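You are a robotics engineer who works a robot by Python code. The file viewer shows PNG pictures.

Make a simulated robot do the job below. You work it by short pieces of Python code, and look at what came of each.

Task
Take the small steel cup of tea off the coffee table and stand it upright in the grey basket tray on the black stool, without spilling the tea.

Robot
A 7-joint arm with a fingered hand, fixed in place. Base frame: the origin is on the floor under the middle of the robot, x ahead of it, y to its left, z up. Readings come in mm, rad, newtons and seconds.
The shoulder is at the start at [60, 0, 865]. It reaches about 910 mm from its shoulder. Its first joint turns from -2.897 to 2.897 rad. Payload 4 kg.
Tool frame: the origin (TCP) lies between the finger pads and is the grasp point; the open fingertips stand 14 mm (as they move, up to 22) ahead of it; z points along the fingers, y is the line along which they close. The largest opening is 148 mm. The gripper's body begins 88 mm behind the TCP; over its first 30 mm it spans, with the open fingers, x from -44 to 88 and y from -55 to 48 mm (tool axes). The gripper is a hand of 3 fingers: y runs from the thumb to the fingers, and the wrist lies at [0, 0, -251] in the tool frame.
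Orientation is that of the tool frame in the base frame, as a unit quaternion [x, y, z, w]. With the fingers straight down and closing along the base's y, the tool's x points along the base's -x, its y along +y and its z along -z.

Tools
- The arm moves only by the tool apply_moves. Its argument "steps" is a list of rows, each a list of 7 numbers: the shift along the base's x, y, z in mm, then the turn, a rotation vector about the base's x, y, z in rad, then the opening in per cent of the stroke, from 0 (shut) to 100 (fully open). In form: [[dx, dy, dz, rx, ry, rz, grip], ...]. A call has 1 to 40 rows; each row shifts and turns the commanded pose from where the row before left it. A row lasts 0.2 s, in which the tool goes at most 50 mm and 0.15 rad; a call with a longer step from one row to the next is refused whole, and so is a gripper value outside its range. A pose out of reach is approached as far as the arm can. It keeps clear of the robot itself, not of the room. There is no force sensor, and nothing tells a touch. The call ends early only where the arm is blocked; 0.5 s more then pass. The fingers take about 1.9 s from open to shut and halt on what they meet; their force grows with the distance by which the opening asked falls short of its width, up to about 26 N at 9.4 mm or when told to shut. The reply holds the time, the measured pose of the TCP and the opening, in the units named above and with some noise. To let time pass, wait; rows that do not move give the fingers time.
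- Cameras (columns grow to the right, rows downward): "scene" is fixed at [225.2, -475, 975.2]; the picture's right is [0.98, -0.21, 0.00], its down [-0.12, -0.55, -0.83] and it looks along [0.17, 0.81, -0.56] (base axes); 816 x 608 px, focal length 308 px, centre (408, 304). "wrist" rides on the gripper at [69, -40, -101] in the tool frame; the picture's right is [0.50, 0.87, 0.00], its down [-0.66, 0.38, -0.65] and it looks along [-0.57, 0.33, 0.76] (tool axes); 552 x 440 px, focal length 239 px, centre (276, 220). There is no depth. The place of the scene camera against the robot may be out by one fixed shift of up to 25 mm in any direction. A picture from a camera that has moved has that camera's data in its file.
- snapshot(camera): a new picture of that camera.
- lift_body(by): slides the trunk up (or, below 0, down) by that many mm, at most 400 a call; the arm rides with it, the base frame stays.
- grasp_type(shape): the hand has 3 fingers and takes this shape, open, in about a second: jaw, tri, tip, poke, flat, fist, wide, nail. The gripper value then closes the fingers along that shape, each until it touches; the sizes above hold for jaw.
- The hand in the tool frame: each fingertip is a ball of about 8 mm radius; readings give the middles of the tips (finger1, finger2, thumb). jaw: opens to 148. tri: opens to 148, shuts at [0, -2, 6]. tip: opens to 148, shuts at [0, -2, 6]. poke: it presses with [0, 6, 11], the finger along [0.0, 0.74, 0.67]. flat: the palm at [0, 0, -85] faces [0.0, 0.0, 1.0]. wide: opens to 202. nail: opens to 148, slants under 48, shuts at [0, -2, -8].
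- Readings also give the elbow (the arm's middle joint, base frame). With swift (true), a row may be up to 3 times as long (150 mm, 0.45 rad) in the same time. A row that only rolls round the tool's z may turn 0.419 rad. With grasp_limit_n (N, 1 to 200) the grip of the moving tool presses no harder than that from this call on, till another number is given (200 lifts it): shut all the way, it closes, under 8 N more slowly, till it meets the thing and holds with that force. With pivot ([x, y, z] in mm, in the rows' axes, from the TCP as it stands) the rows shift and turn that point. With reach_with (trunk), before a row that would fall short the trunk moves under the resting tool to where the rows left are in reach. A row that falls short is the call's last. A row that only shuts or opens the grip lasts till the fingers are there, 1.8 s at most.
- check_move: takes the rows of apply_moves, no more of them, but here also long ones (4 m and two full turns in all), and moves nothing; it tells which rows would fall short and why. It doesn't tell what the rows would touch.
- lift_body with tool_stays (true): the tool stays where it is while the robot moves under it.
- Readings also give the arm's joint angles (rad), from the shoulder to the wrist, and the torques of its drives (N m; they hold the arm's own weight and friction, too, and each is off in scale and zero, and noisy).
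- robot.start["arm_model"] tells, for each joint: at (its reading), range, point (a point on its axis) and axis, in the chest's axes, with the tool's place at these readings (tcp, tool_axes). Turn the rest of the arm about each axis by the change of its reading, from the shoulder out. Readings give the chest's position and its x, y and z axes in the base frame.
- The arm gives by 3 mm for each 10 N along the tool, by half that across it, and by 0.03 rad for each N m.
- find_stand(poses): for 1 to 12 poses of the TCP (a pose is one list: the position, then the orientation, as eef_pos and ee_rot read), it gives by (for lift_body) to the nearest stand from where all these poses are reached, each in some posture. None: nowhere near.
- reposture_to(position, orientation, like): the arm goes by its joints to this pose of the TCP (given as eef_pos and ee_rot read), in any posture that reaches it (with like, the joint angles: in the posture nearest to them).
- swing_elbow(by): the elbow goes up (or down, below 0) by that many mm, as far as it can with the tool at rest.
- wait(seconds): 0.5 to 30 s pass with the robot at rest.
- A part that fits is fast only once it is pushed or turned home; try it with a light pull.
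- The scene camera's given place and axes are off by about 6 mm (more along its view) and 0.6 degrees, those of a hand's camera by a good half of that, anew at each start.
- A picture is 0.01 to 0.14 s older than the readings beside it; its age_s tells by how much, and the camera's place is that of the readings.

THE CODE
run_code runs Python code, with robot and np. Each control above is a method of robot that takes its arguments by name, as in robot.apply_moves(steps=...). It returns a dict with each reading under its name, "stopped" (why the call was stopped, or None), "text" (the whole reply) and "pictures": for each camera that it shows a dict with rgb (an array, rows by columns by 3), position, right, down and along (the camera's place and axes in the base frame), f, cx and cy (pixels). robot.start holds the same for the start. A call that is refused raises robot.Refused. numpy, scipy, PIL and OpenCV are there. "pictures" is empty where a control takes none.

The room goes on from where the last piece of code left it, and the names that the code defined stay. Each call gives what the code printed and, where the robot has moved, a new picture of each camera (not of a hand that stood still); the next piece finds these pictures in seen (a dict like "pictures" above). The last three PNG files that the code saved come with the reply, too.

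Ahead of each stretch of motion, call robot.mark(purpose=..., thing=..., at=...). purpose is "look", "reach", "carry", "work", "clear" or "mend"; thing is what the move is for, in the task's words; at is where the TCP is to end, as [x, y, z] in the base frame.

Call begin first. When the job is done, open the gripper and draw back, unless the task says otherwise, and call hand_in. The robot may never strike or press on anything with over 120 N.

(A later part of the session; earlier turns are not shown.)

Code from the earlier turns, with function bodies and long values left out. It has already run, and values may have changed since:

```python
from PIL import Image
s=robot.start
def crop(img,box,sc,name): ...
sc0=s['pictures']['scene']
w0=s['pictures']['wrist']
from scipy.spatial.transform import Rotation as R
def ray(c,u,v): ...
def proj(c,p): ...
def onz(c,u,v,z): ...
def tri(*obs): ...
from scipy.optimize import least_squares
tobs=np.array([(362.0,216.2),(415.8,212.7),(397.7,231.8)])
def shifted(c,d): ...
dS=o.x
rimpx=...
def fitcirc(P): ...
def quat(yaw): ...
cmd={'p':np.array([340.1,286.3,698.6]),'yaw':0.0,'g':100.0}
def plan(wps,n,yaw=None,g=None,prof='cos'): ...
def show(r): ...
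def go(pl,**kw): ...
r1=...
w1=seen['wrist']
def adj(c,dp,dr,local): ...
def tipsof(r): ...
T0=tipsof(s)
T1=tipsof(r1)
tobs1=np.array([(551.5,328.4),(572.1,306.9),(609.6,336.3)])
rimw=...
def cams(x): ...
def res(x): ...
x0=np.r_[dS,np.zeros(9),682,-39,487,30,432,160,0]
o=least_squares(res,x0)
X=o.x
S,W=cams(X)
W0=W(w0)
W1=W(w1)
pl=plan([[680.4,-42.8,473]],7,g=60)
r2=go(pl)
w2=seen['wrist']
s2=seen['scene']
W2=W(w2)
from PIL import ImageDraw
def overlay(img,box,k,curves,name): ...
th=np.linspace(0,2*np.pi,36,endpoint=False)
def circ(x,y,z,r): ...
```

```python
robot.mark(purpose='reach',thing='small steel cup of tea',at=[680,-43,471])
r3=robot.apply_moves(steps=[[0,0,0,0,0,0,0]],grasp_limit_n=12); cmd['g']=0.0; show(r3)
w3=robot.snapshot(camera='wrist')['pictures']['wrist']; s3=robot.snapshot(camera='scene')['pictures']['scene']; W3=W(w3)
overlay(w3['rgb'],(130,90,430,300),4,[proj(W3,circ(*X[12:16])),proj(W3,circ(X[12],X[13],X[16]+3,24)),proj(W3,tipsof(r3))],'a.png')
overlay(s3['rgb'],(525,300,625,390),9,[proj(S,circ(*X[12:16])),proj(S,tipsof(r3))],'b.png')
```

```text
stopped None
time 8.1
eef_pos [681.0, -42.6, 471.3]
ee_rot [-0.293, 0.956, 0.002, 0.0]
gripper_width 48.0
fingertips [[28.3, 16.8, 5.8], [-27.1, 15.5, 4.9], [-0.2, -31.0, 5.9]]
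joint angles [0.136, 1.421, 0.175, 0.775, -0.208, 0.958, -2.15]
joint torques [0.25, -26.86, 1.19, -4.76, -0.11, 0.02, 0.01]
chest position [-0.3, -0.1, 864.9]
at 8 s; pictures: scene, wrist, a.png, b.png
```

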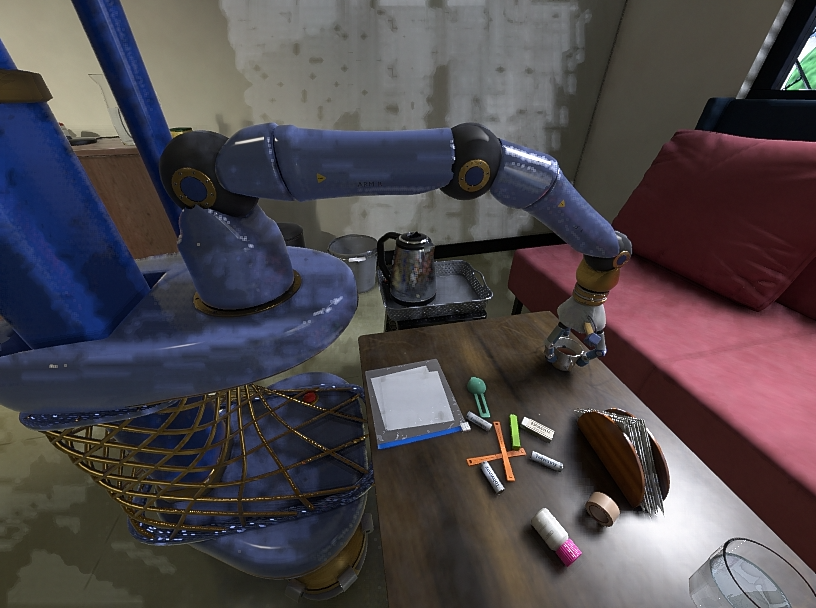

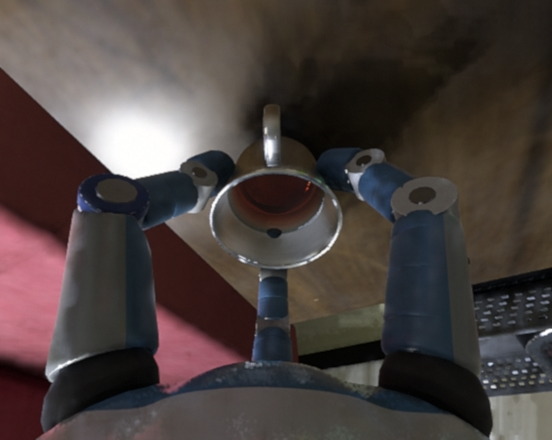

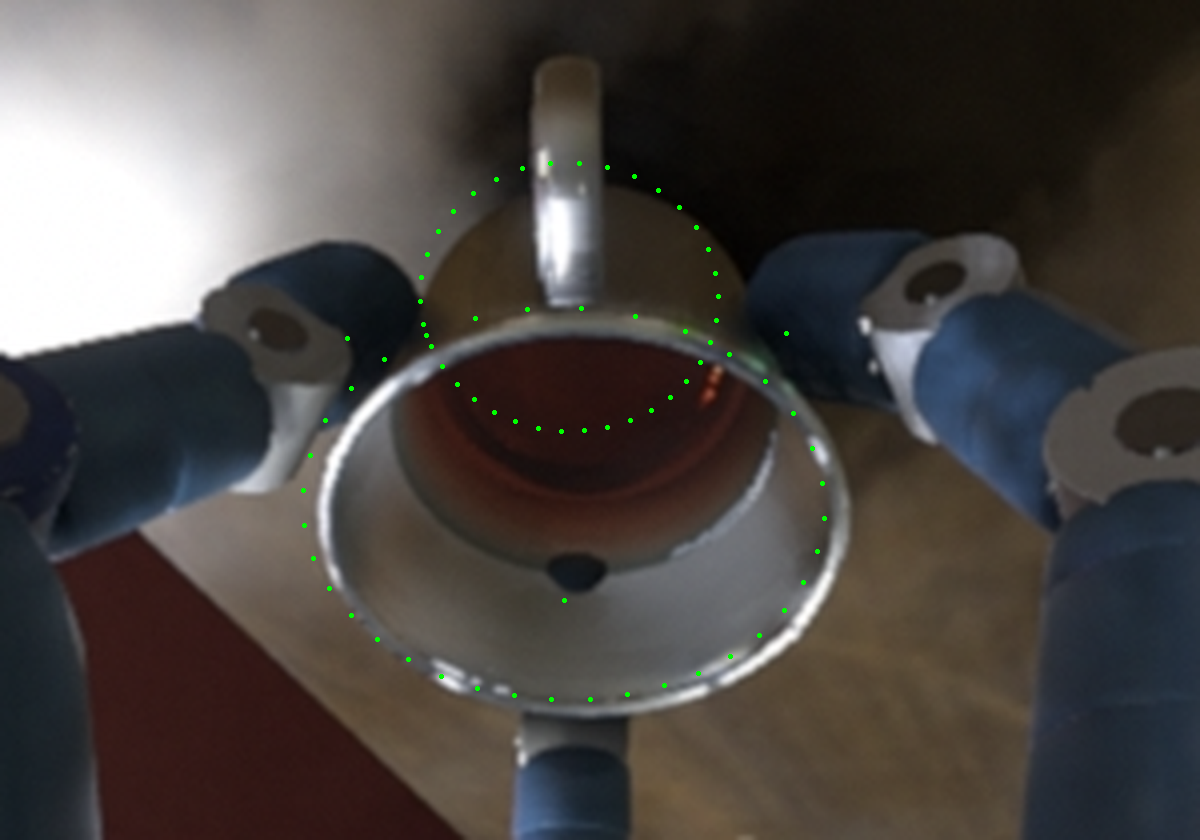

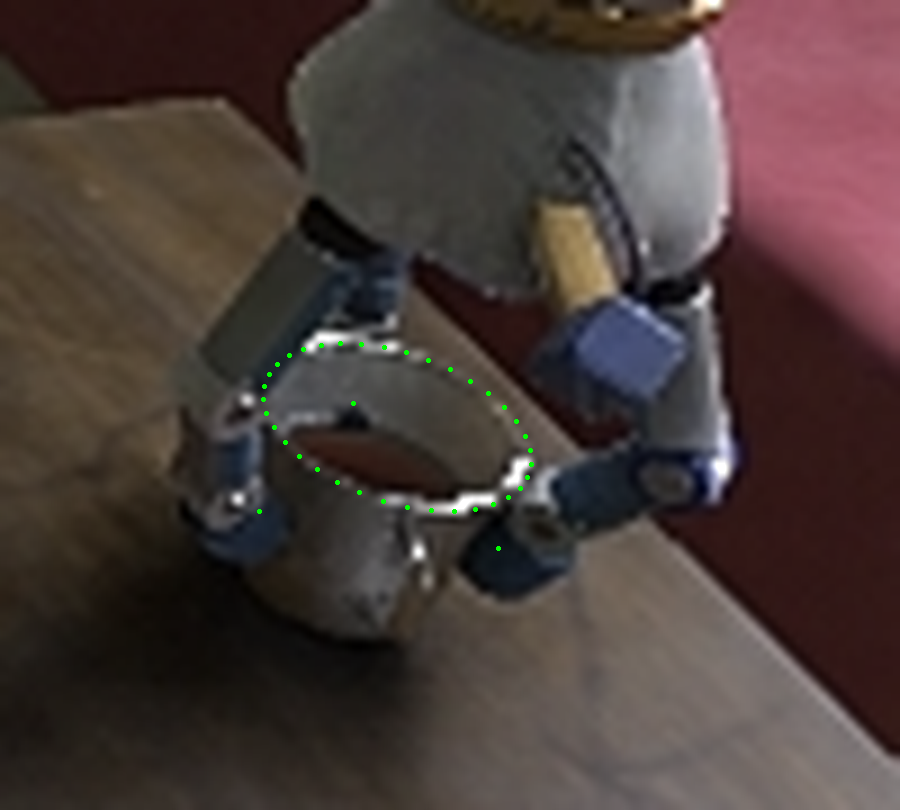

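```python
def enh(img,g=0.6): return (255*(img/255.)**g).astype(np.uint8)
acc=np.mean([robot.snapshot(camera='scene')['pictures']['scene']['rgb'].astype(float) for i in range(6)],0)
crop(enh(acc),(370,225,505,335),9,'a.png')
crop(enh(w0['rgb']),(150,20,400,270),5,'b.png')
crop(enh(w3['rgb']),(432,240,552,420),6,'c.png')
```

```text
at 8 s; pictures: a.png, b.png, c.png
```

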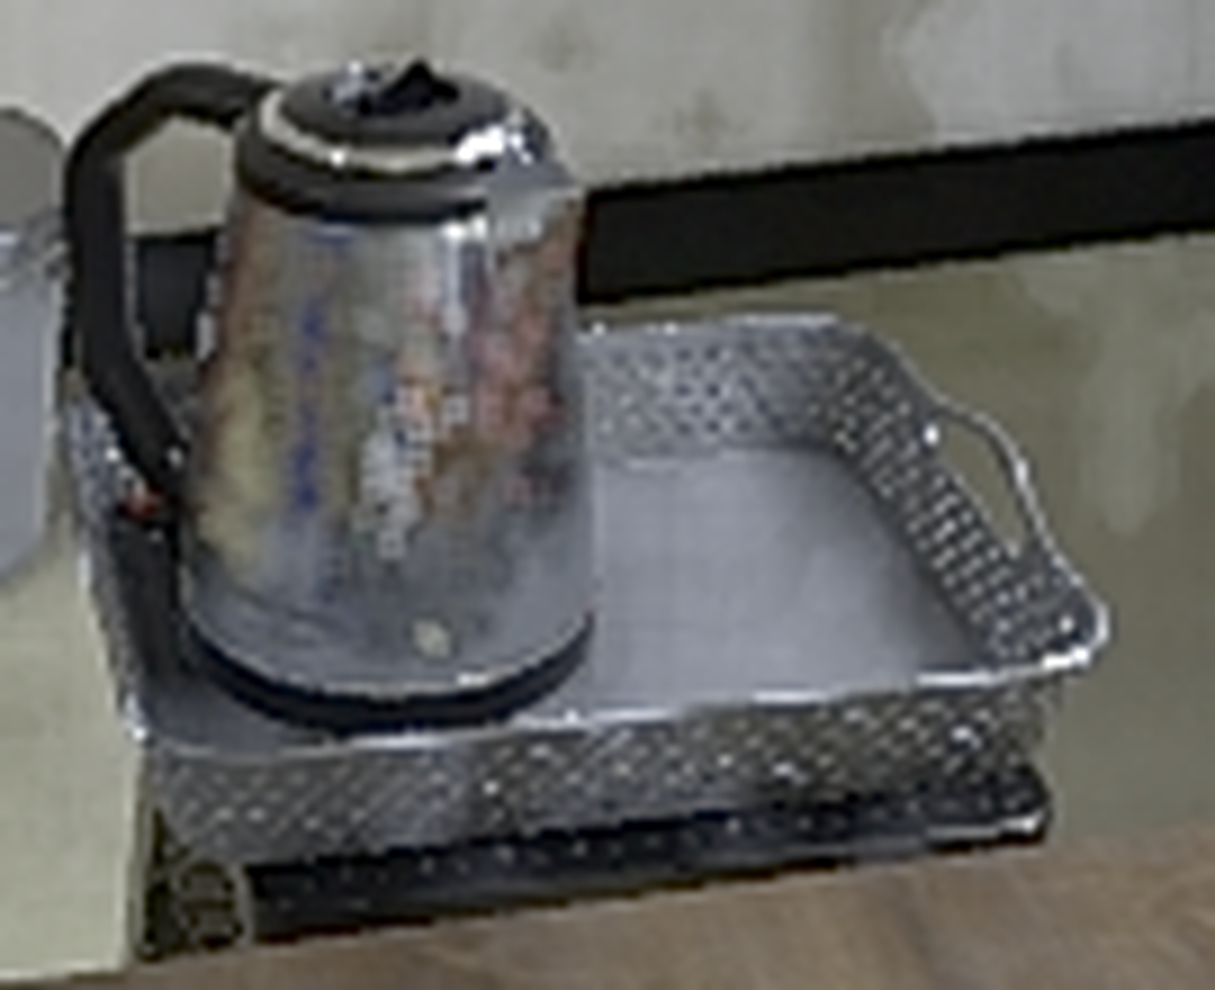

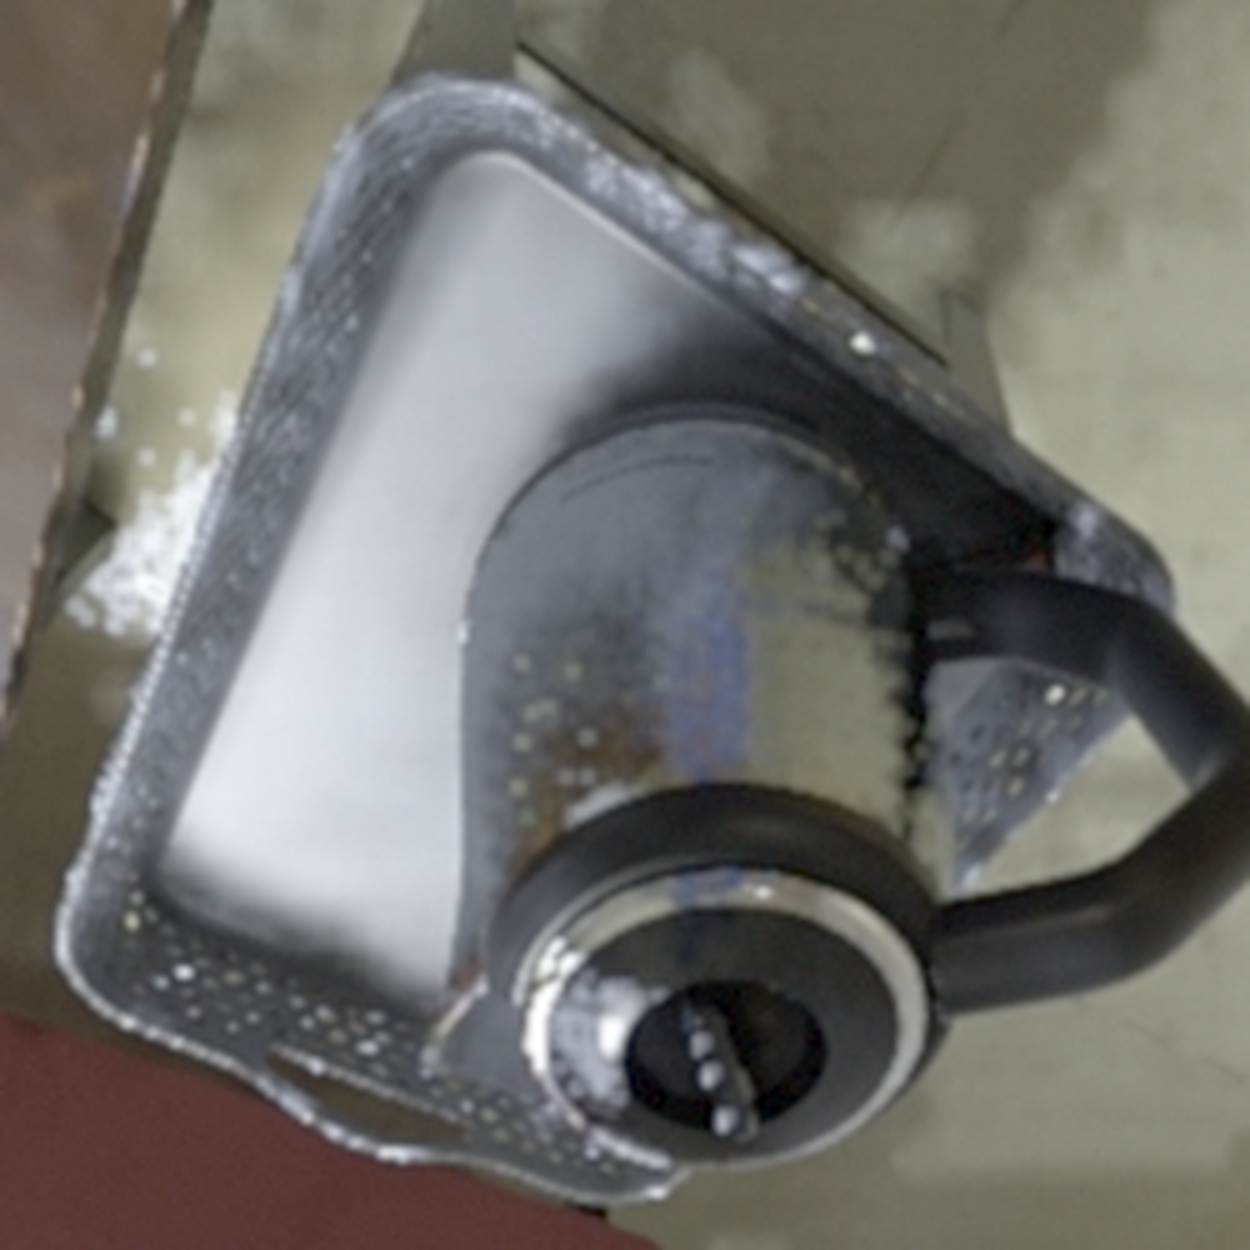

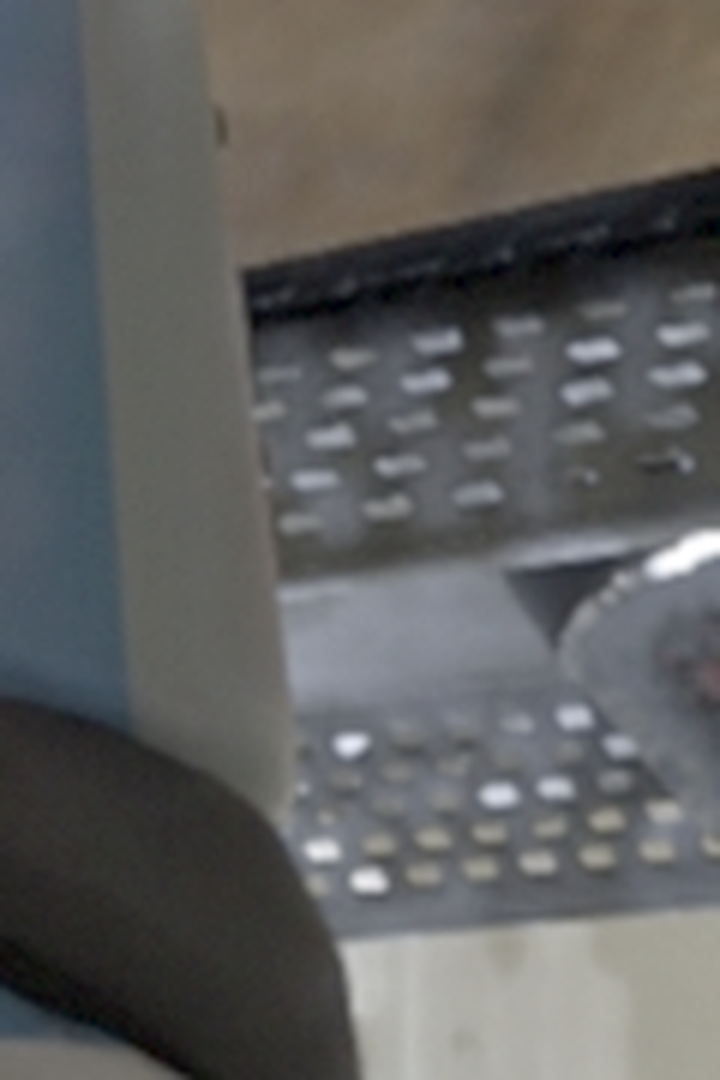

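```python
A=lambda *p:[(S,370+a/9,225+b/9) for a,b in p]
B=lambda *p:[(W0,150+a/5,20+b/5) for a,b in p]
C=lambda *p:[(W3,432+a/6,240+b/6) for a,b in p]
rim={'near':A((250,752),(560,720),(800,697),(1000,675))+B((320,200),(230,450),(130,720),(80,870))+C((290,590),(560,555)),
 'far':A((600,330),(800,318))+B((1100,745),(970,880))+C((350,935),(700,905)),
 'right':A((890,365),(1080,595))+B((140,1030),(220,1065),(520,1175)),
 'left':A((70,480),(115,670))+B((600,145),(1050,470))}
flo={'near':B((400,240),(290,540),(190,800))+A((260,868),(600,835),(950,785))+C((260,325),(700,245)),
 'far':A((610,465),(780,450))+B((940,730),(990,675))+C((320,705),(540,690)),
 'right':A((870,490),(975,660))+B((200,925),(400,1010)),
 'left':B((540,180),(680,275))}
def fitrect(E,z0):
    def res(a):
        z,t,n,f,l,r=a; out=[]
        for k,ob in E.items():
            for c,u,v in ob:
                p=onz(c,u,v,z)[:2]-[460,340]; x=p[0]*np.cos(t)+p[1]*np.sin(t); y=-p[0]*np.sin(t)+p[1]*np.cos(t)
                out.append({'near':y-n,'far':y-f,'left':x-l,'right':x-r}[k])
        return out
    o=least_squares(res,[z0,0,-120,120,-150,150],loss='soft_l1',f_scale=3)
    print('z',o.x[0],'deg',np.degrees(o.x[1]),'y',o.x[2:4]+340,'x',o.x[4:6]+460); print(o.fun); return o.x
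fr=fitrect(rim,465); ff=fitrect(flo,410)
kb=A((195,625),(260,668),(370,695),(480,685),(560,650),(592,605))+B((480,560),(530,480),(620,430),(720,420),(820,450),(890,515))
def fc(ob,z0):
    o=least_squares(lambda a:[np.linalg.norm(onz(c,u,v,a[2])[:2]-a[:2])-a[3] for c,u,v in ob],[414,347,z0,70]); print(o.x,o.fun); return o.x
k1=fc(kb,430)
k2=fc(A((238,170),(280,205),(370,225),(470,215))+B((490,930),(560,835),(720,785),(870,835),(935,930)),600)
print(tri((S,434,245.5),(W0,236,233)))
```

```text
z 468.37898609814215 deg -1.5548741268035386 y [207.7 463.7] x [305.  627.1]
[ 0.4 -0.4 -2.  -1.8 -0.5  0.2  0.4  2.1 -0.5  2.5  0.7 -3.9  0.5  1.1
 -1.9  2.3 -8.7 -2.4  2.2  4.2  0.5 -2.7 -0.5  2.5  0.7]
z 419.0485036967058 deg -1.8086774950076512 y [218.5 445.9] x [326.6 612.4]
[ 4.1  8.5 12.3 -5.6 -8.2 -2.3 -1.9  0.8 -1.2 -1.8 -1.2 -0.7  1.9 14.3
 -0.  -2.9  1.4  0.8  0.7 -0.7]
[412.7 353.6 433.9  73.5] [ 1.4 -0.9  0.2  0.   0.4 -0.4 -0.3  0.9 -0.2 -0.9 -0.4  0.2]
[411.2 350.3 596.   48.6] [ 1.2  0.1  0.6 -0.5  0.3 -0.3 -0.5 -1.1  0.1]
(array([460.9, 306.4, 602.2]), [0.0, 0.0])
at 8 s; pictures: none, as the robot has not moved
```

```python
pl=plan([[680,-42,495],[674,-26,528],[646,45,548],[572,232,548],[548,292,534]],24,yaw=50)
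print(pl[2]); print(np.round([np.linalg.norm(r[:3]) for r in pl[0]],1))
ck=robot.check_move(steps=pl[0]+[[0,0,-75,0,0,0,0]]); print(ck['text'])
if 'every row is in reach' in ck['text']:
    robot.mark(purpose='carry',thing='small steel cup of tea',at=[548,292,534])
    r4=go(pl)
```

```text
[[680.4 -42.8 473. ]
 [680.4 -42.8 474.7]
 [680.4 -42.7 479.9]
 [680.2 -42.4 488.5]
 [679.7 -41.2 500.2]
 [677.8 -36.3 514. ]
 [674.1 -26.3 527.8]
 [667.7  -9.7 536.8]
 [659.9  10.  543.2]
 [651.2  31.9 547.2]
 [641.9  55.3 548. ]
 [632.3  79.6 548. ]
 [622.6 104.3 548. ]
 [612.8 129.1 548. ]
 [603.2 153.4 548. ]
 [593.9 176.8 548. ]
 [585.1 199.  548. ]
 [576.9 219.6 548. ]
 [569.5 238.2 547.8]
 [563.1 254.3 545.2]
 [557.8 267.7 541.6]
 [553.5 278.2 538.3]
 [550.5 285.8 535.9]
 [548.6 290.4 534.5]
 [548.  292.  534. ]]
[ 1.7  5.2  8.6 11.8 14.8 17.4 20.  22.1 23.9 25.2 26.1 26.6 26.6 26.1
 25.2 23.9 22.2 20.  17.6 14.8 11.8  8.6  5.2  1.7]
every row is in reach
fingertips at the last pose, as now bent (base frame): [[517.0, 282.0, 452.0], [554.0, 323.0, 453.0], [572.0, 272.0, 452.0]]
stopped None
time 13.2
eef_pos [547.8, 291.7, 534.4]
ee_rot [-0.422, 0.907, -0.002, 0.0]
gripper_width 48.1
fingertips [[29.0, 16.1, 5.7], [-25.8, 15.3, 6.1], [-0.2, -31.0, 5.9]]
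joint angles [-0.433, 1.108, 0.185, 1.265, -0.239, 0.791, -1.754]
joint torques [0.29, -24.54, 1.41, -4.4, -0.06, -0.02, 0.01]
chest position [0.3, 0.4, 867.8]
at 13 s; pictures: scene, wrist
```

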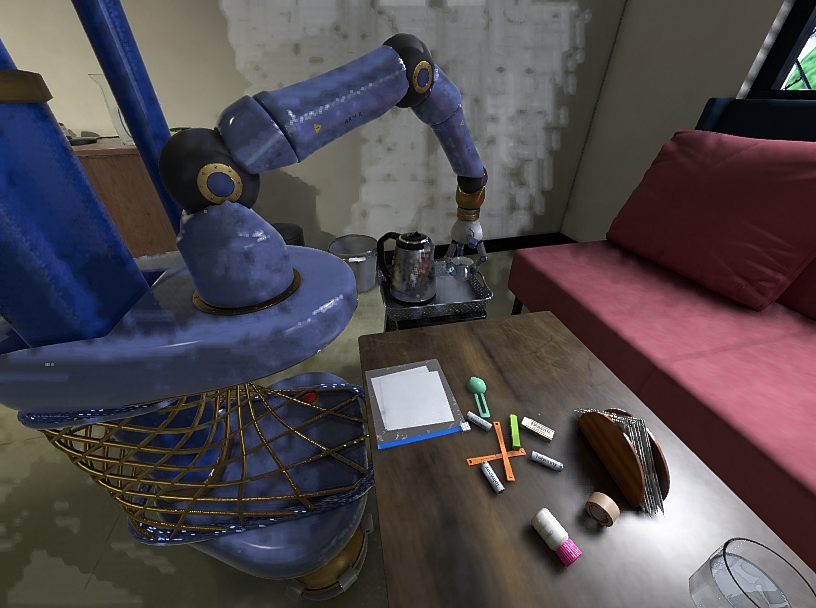

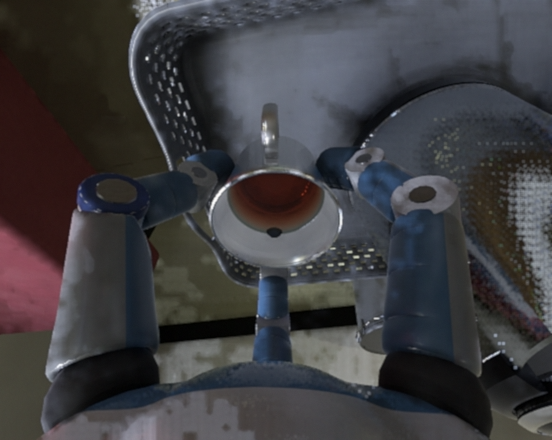

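```python
w4=seen['wrist']; s4=seen['scene']; W4=W(w4)
acc4=np.mean([robot.snapshot(camera='wrist')['pictures']['wrist']['rgb'].astype(float) for i in range(6)],0)
def rectpts(a):
    z,t,n,f,l,r=a; u=np.linspace(0,1,25)
    q=np.r_[np.c_[l+(r-l)*u,n+0*u],np.c_[l+(r-l)*u,f+0*u],np.c_[l+0*u,n+(f-n)*u],np.c_[r+0*u,n+(f-n)*u]]
    return np.c_[460+q[:,0]*np.cos(t)-q[:,1]*np.sin(t),340+q[:,0]*np.sin(t)+q[:,1]*np.cos(t),np.full(len(q),z)]
overlay(enh(acc4),(112,0,552,310),3,[proj(W4,rectpts(fr)),proj(W4,rectpts(ff)),proj(W4,circ(*k1)),proj(W4,circ(548,292,421,24))],'a.png')
crop(enh(acc4),(112,0,552,310),3,'b.png')
crop(enh(s4['rgb']),(370,205,505,335),8,'c.png')
```

```text
at 13 s; pictures: a.png, b.png, c.png
```

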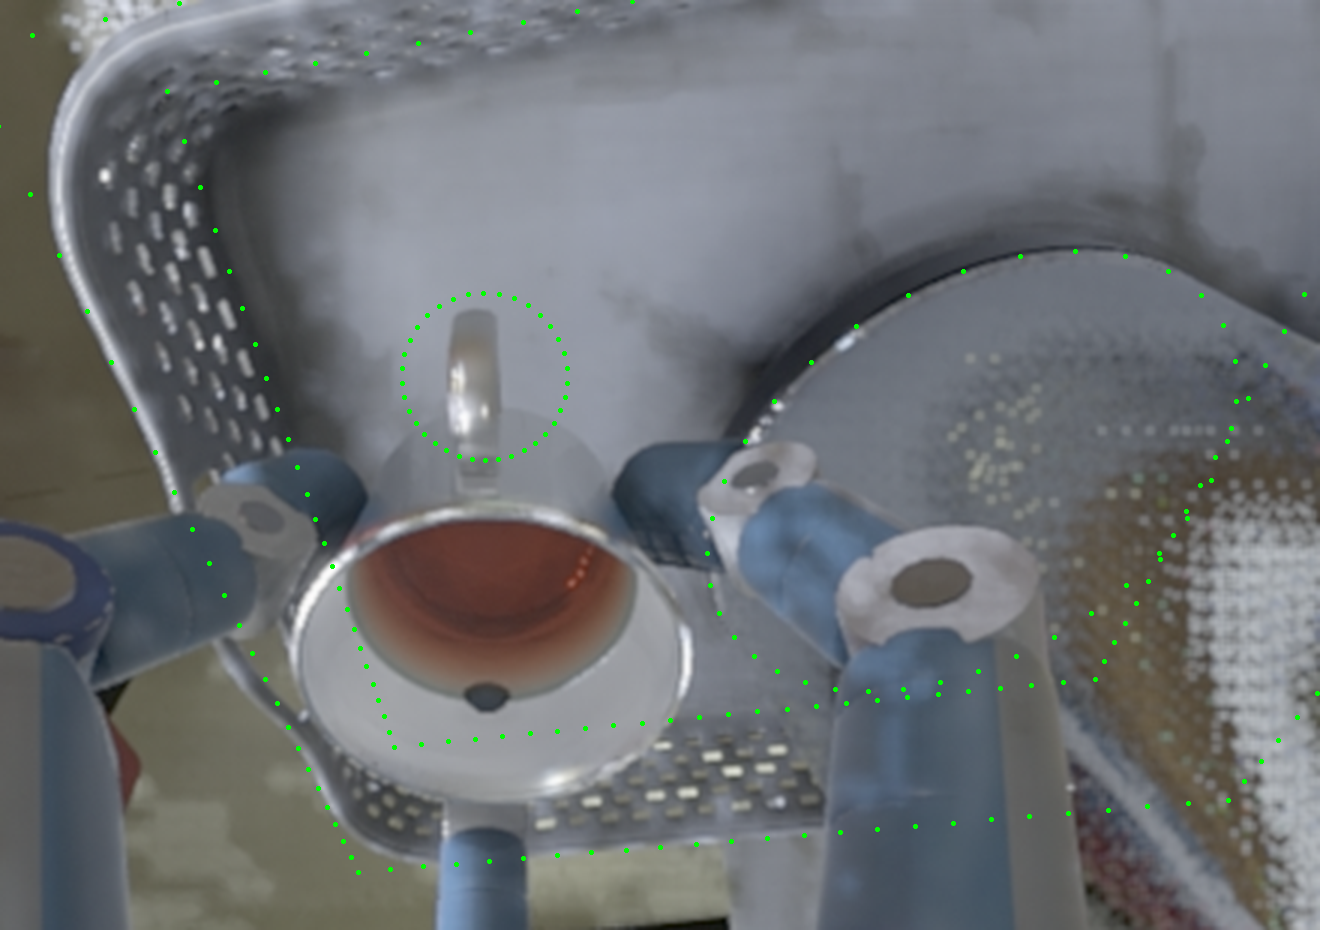

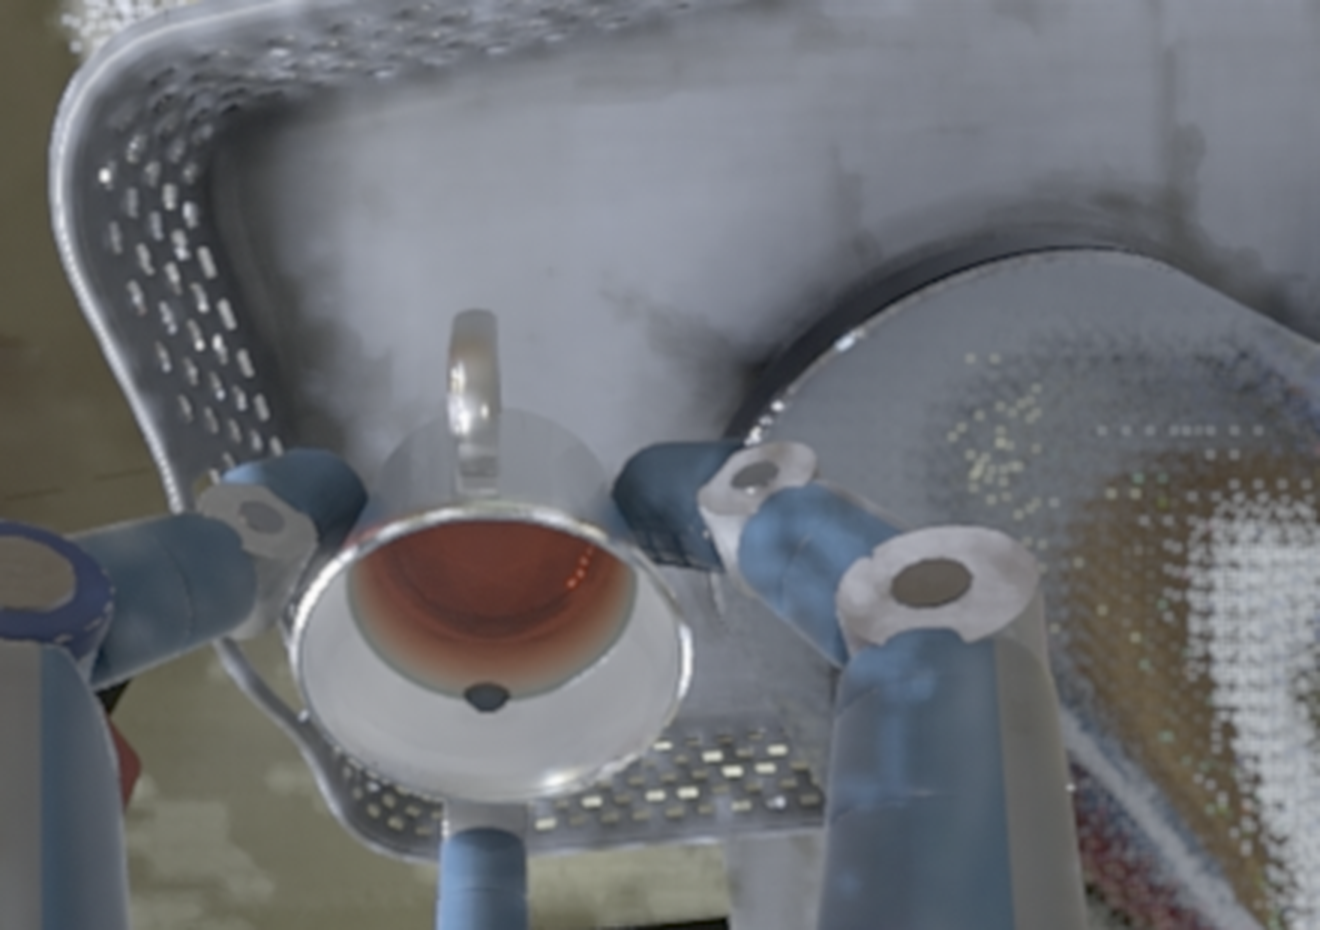

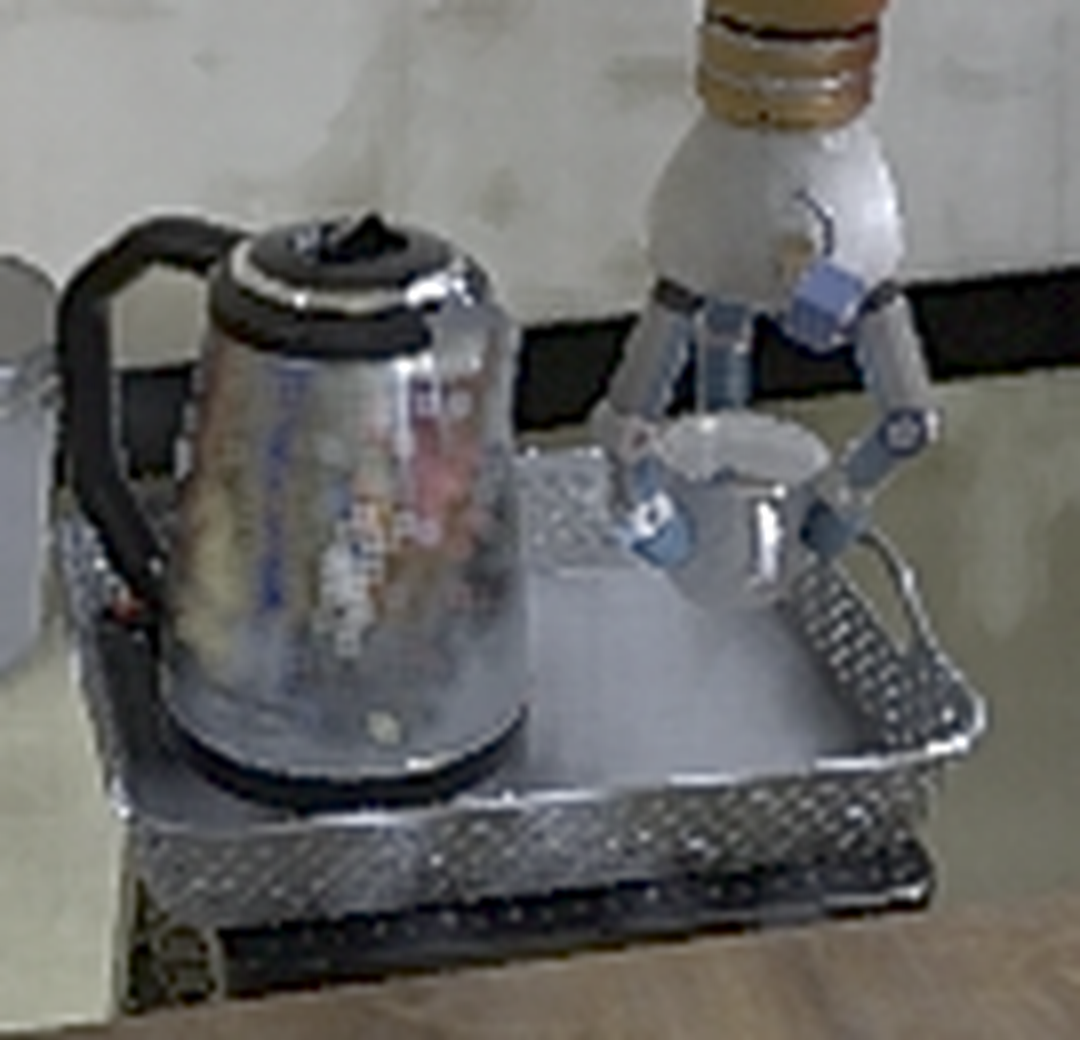

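```python
D=lambda *p:[(W4,112+a/3,b/3) for a,b in p]
kb2=kb+D((760,425),(800,378),(850,340),(920,295),(1000,262),(1080,250))
k1=fc(kb2,434)
foot=A((230,690),(300,722),(380,735),(470,725),(540,695),(580,655))+D((735,425),(765,372),(820,320),(890,280),(960,256))+B((640,410),(700,403),(760,408))
k0=fc(foot,420)
o=least_squares(lambda a:[np.linalg.norm(onz(c,u,v,a[0])[:2]-k1[:2])-a[1] for c,u,v in foot],[420,70]); print(o.x,o.fun)
print('cup bottom below TCP at grasp',471.3-X[16])
```

```text
[412.2 353.5 433.9  73. ] [ 1.3 -1.   0.3  0.5  1.1  0.4  0.1  1.1 -0.2 -1.  -0.4  0.2 -0.3 -0.3
 -1.5 -0.8  0.1  0.5]
[412.1 353.6 417.2  72.2] [-0.3 -0.2  0.6 -0.  -0.9 -0.6 -0.6  1.4  1.2 -0.  -0.8 -0.1 -0.3  0.7]
[417.2  72.2] [-0.2 -0.2  0.6 -0.1 -1.  -0.6 -0.7  1.4  1.2 -0.1 -0.9 -0.1 -0.2  0.8]
cup bottom below TCP at grasp 41.13700731938815
at 13 s; pictures: none, as the robot has not moved
```

```python
robot.mark(purpose='carry',thing='small steel cup of tea',at=[548,292,457.5])
pl=plan([[548,292,457.3]],11,prof='mj')
r5=go(pl)
w5=robot.snapshot(camera='wrist')['pictures']['wrist']; s5=robot.snapshot(camera='scene')['pictures']['scene']
ims=[Image.fromarray(enh(w['rgb'])).crop((195,90,355,280)).resize((480,570),Image.LANCZOS) for w in (w3,w4,w5)]
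im=Image.new('RGB',(1440,570))
for i,a in enumerate(ims): im.paste(a,(480*i,0))
d=ImageDraw.Draw(im)
for y in (42,243,533): d.line([0,y,1440,y],fill=(0,255,0))
im.save('a.png')
crop(enh(s5['rgb']),(370,205,505,335),8,'c.png')
```

```text
stopped None
time 15.6
eef_pos [549.1, 292.5, 456.5]
ee_rot [-0.422, 0.907, -0.002, 0.0]
gripper_width 47.6
fingertips [[29.5, 17.4, 5.9], [-25.8, 15.3, 6.1], [-0.2, -31.0, 5.9]]
joint angles [-0.443, 1.285, 0.175, 1.162, -0.262, 0.717, -1.747]
joint torques [0.0, -25.51, 1.23, -3.92, -0.08, -0.04, 0.04]
chest position [0.3, 0.4, 867.8]
at 16 s; pictures: scene, wrist, a.png, c.png
```

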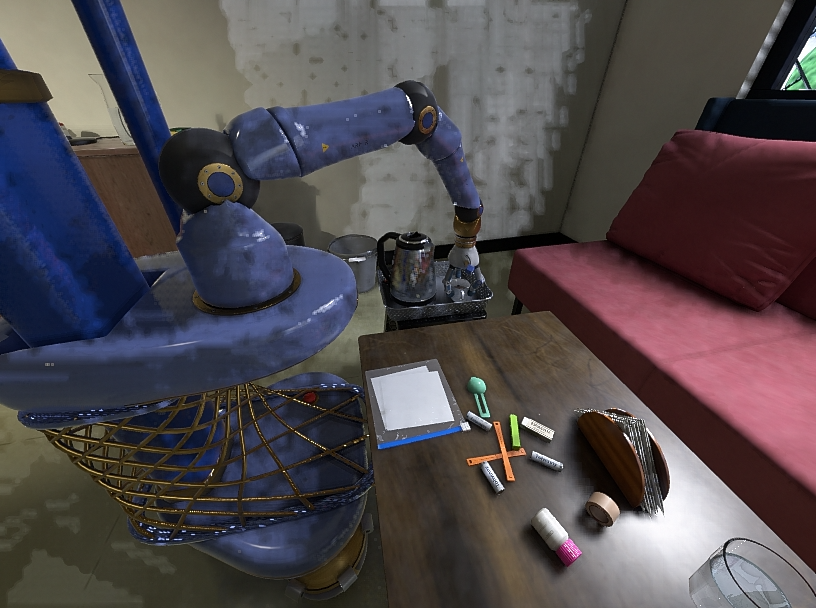

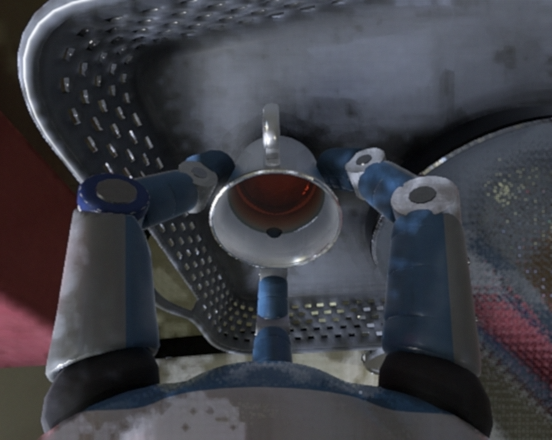

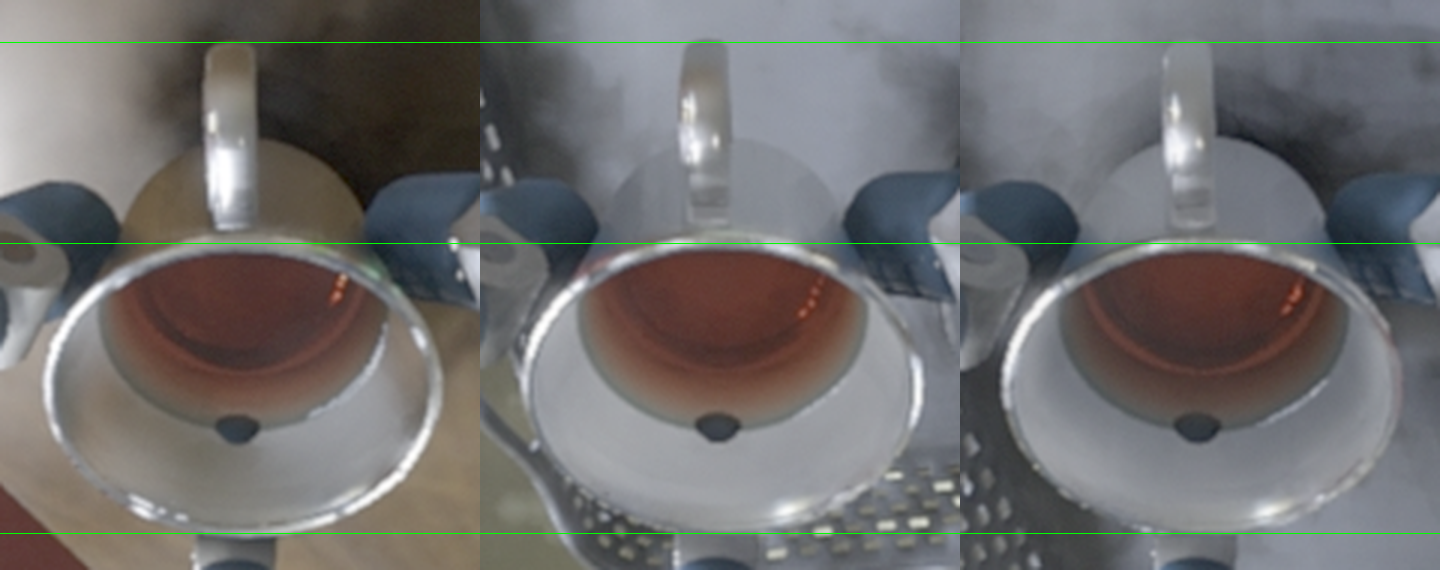

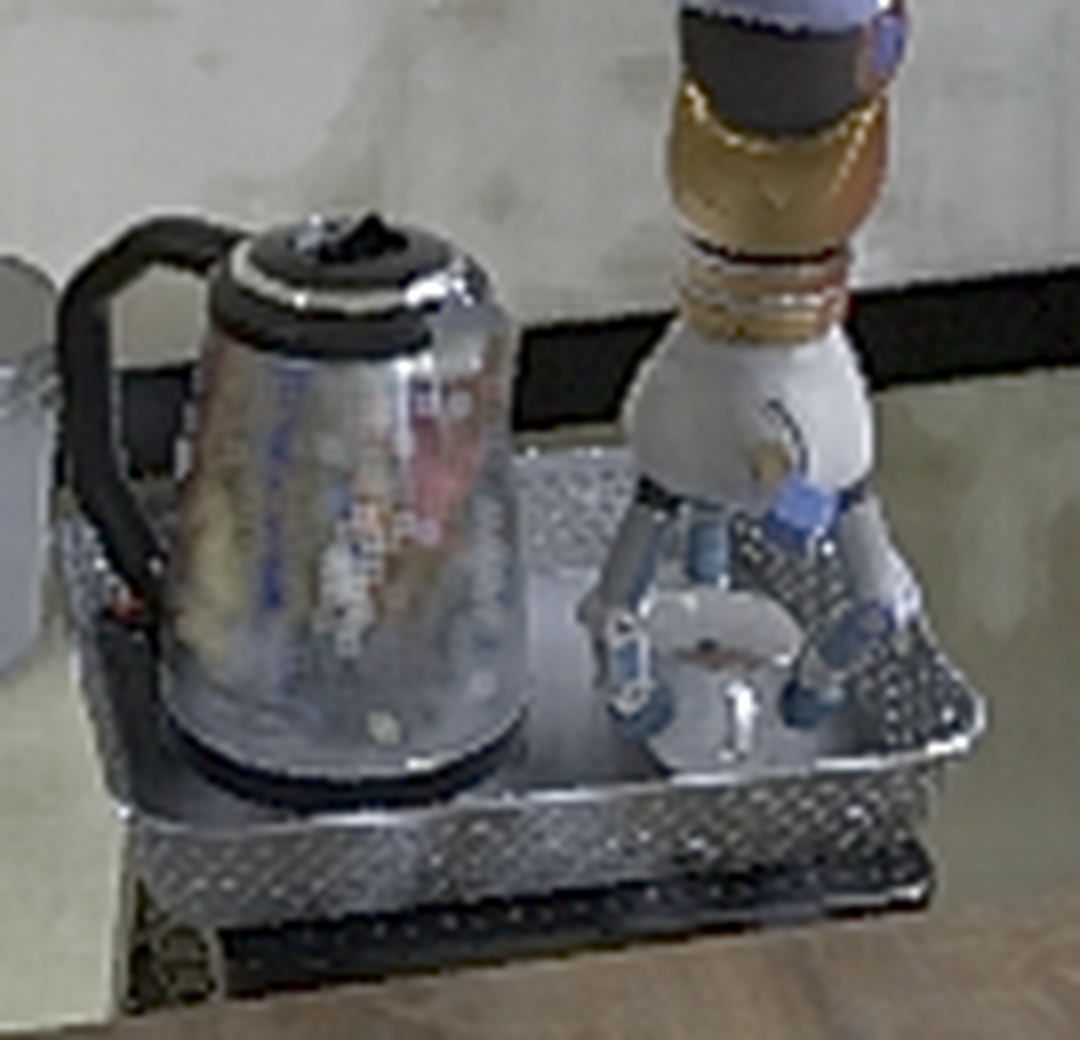

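```python
import cv2
snaps=[robot.snapshot(camera='wrist') for i in range(8)]
print(snaps[0].keys()); print(snaps[0]['text'])
acc5=np.mean([q['pictures']['wrist']['rgb'].astype(float) for q in snaps],0)
w5m=dict(w5); 
for k in ('position','right','down','along'): w5m[k]=np.mean([q['pictures']['wrist'][k] for q in snaps],0)
print(np.array([q['pictures']['wrist']['position'] for q in snaps]))
W5=W(w5m)
def ortho(c,img,z,x0=380,x1=630,y0=200,y1=380,k=3):
    xs,ys=np.meshgrid(np.arange(x0,x1,1/k),np.arange(y1,y0,-1/k))
    uv=proj(c,np.stack([xs,ys,np.full_like(xs,z)],-1)).astype(np.float32)-0.5
    return cv2.remap(img.astype(np.float32),uv[...,0],uv[...,1],cv2.INTER_CUBIC)
a=ortho(W4,acc4,416);b=ortho(W5,acc5,416)
Image.fromarray(enh(np.clip(np.vstack([a,b])*1.5,0,255),0.7)).save('a.png')
crop(enh(acc5),(112,0,552,310),3,'b.png')
```

```text
dict_keys(['stopped', 'text', 'taken', 'pictures'])
taken
[[535.4 214.8 558. ]
 [535.4 214.8 558. ]
 [535.4 214.8 558. ]
 [535.4 214.8 558. ]
 [535.4 214.8 558. ]
 [535.4 214.8 558. ]
 [535.4 214.8 558. ]
 [535.4 214.8 558. ]]
at 16 s; pictures: a.png, b.png
```

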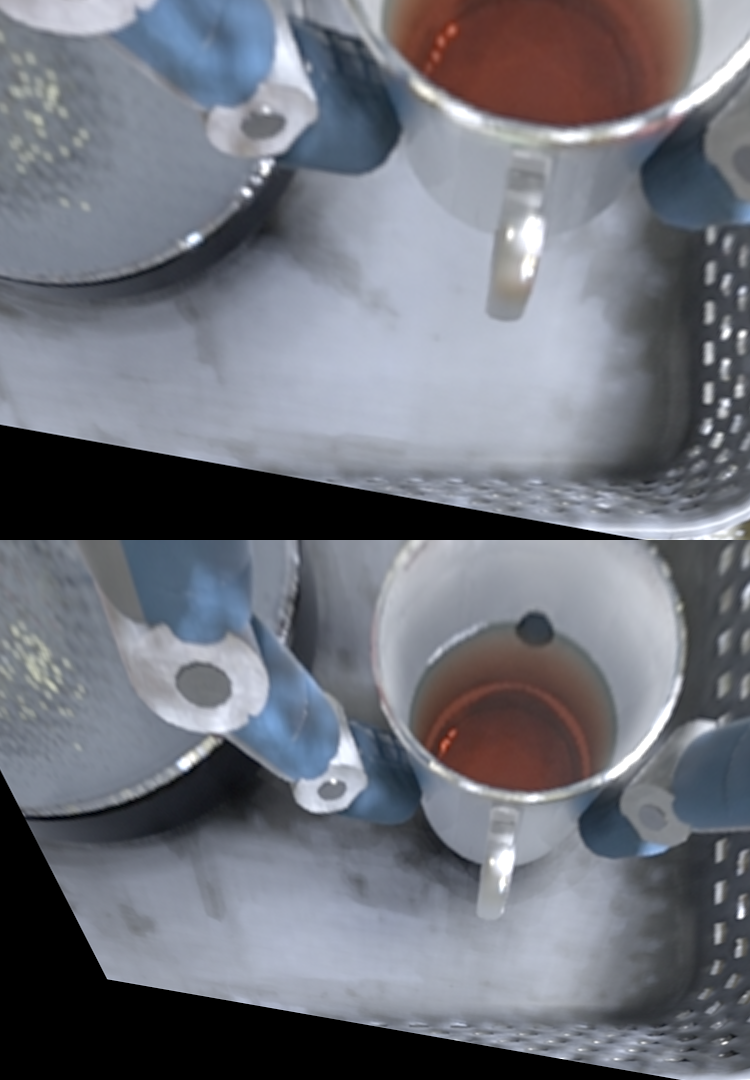

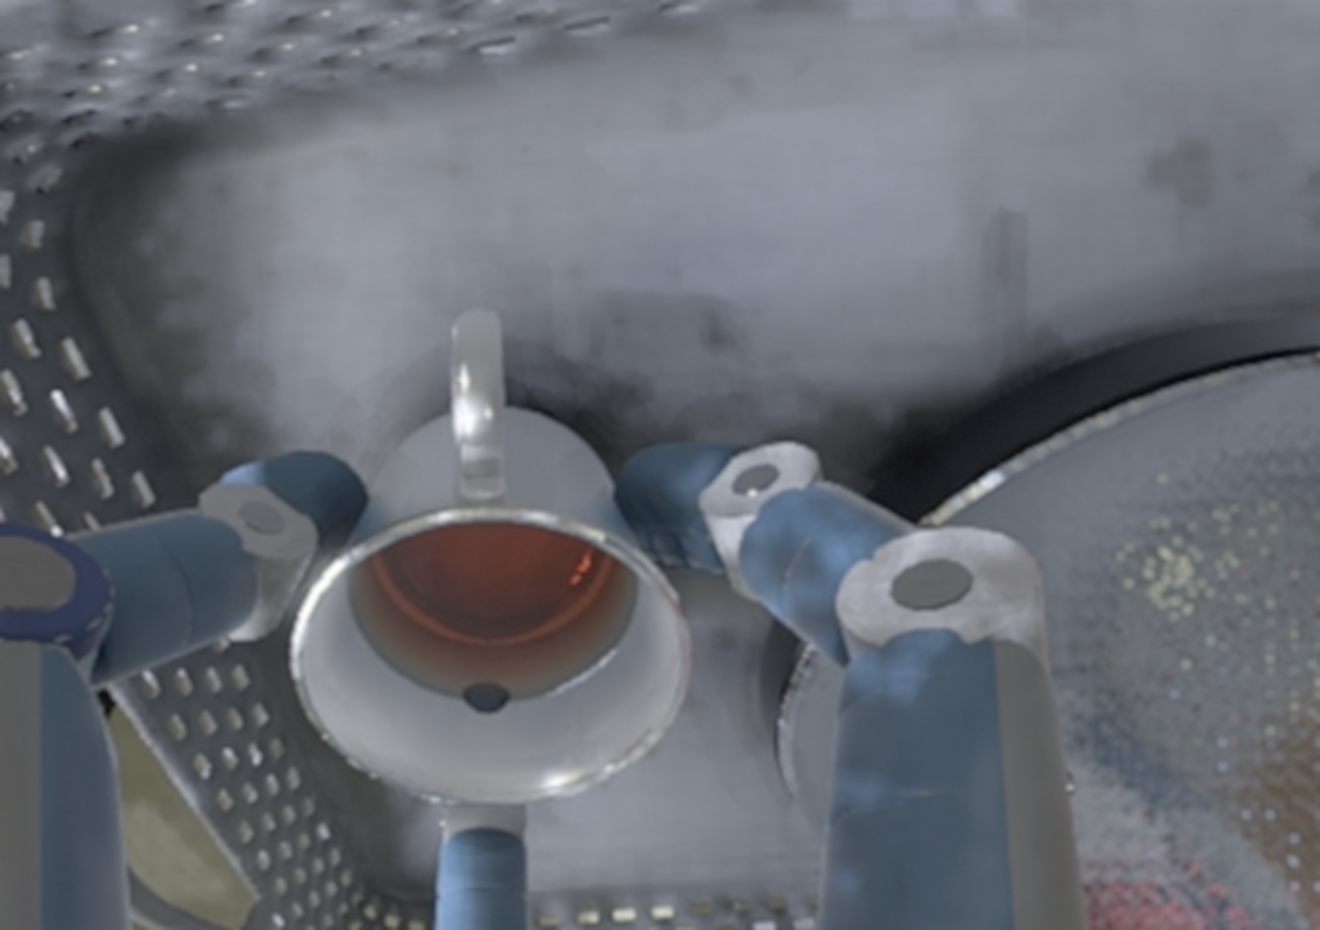

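```python
E5=lambda *p:[(W5,112+a/3,b/3) for a,b in p]
foot2=foot+E5((880,478),(930,425),(1010,378),(1100,342),(1200,320),(1280,312),(762,700),(768,660))
k0=fc(foot2,417)
k1=fc(kb2+E5((940,515),(1000,475),(1100,425),(1200,385),(1300,358),(783,730),(797,680)),434)
def hp(a):
    g=a.mean(2); return cv2.GaussianBlur(g,(0,0),1.2)-cv2.GaussianBlur(g,(0,0),5)
for box in ((430,530,240,272),(490,535,240,275),(555,590,238,275)):
    out=[]
    for z in range(404,426,2):
        a=hp(ortho(W4,acc4,z,*box))[8:-8,8:-8];b=hp(ortho(W5,acc5,z,*box))[8:-8,8:-8]
        out.append((z,round(float(np.corrcoef(a.ravel(),b.ravel())[0,1]),2)))
    print(box,out)
overlay(enh(acc5,0.45),(300,60,552,290),5,[proj(W5,circ(*k0)),proj(W5,circ(*k1))],'a.png')
```

```text
[412.9 350.8 418.3  72.1] [ 0.1 -0.5 -0.2 -1.4 -2.6 -2.2 -2.1 -0.4 -0.9 -2.4 -3.2 -1.1 -0.6  1.
  1.5  4.2  3.7  2.8  1.6  1.6  1.2 -0. ]
[412.  353.3 434.2  73. ] [ 1.3 -0.8  0.6  0.8  1.4  0.7 -0.   1.  -0.3 -1.1 -0.5  0.1  0.  -0.
 -1.3 -0.7  0.1  0.4 -0.6 -0.7 -1.1 -0.2  1.   0.2 -0.2]
(430, 530, 240, 272) [(404, 0.15), (406, 0.16), (408, 0.18), (410, 0.2), (412, 0.22), (414, 0.24), (416, 0.24), (418, 0.23), (420, 0.21), (422, 0.19), (424, 0.16)]
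(490, 535, 240, 275) [(404, 0.14), (406, 0.15), (408, 0.14), (410, 0.13), (412, 0.13), (414, 0.12), (416, 0.1), (418, 0.07), (420, 0.05), (422, 0.04), (424, 0.03)]
(555, 590, 238, 275) [(404, 0.03), (406, 0.04), (408, 0.08), (410, 0.12), (412, 0.17), (414, 0.21), (416, 0.24), (418, 0.23), (420, 0.23), (422, 0.25), (424, 0.22)]
at 16 s; pictures: a.png
```

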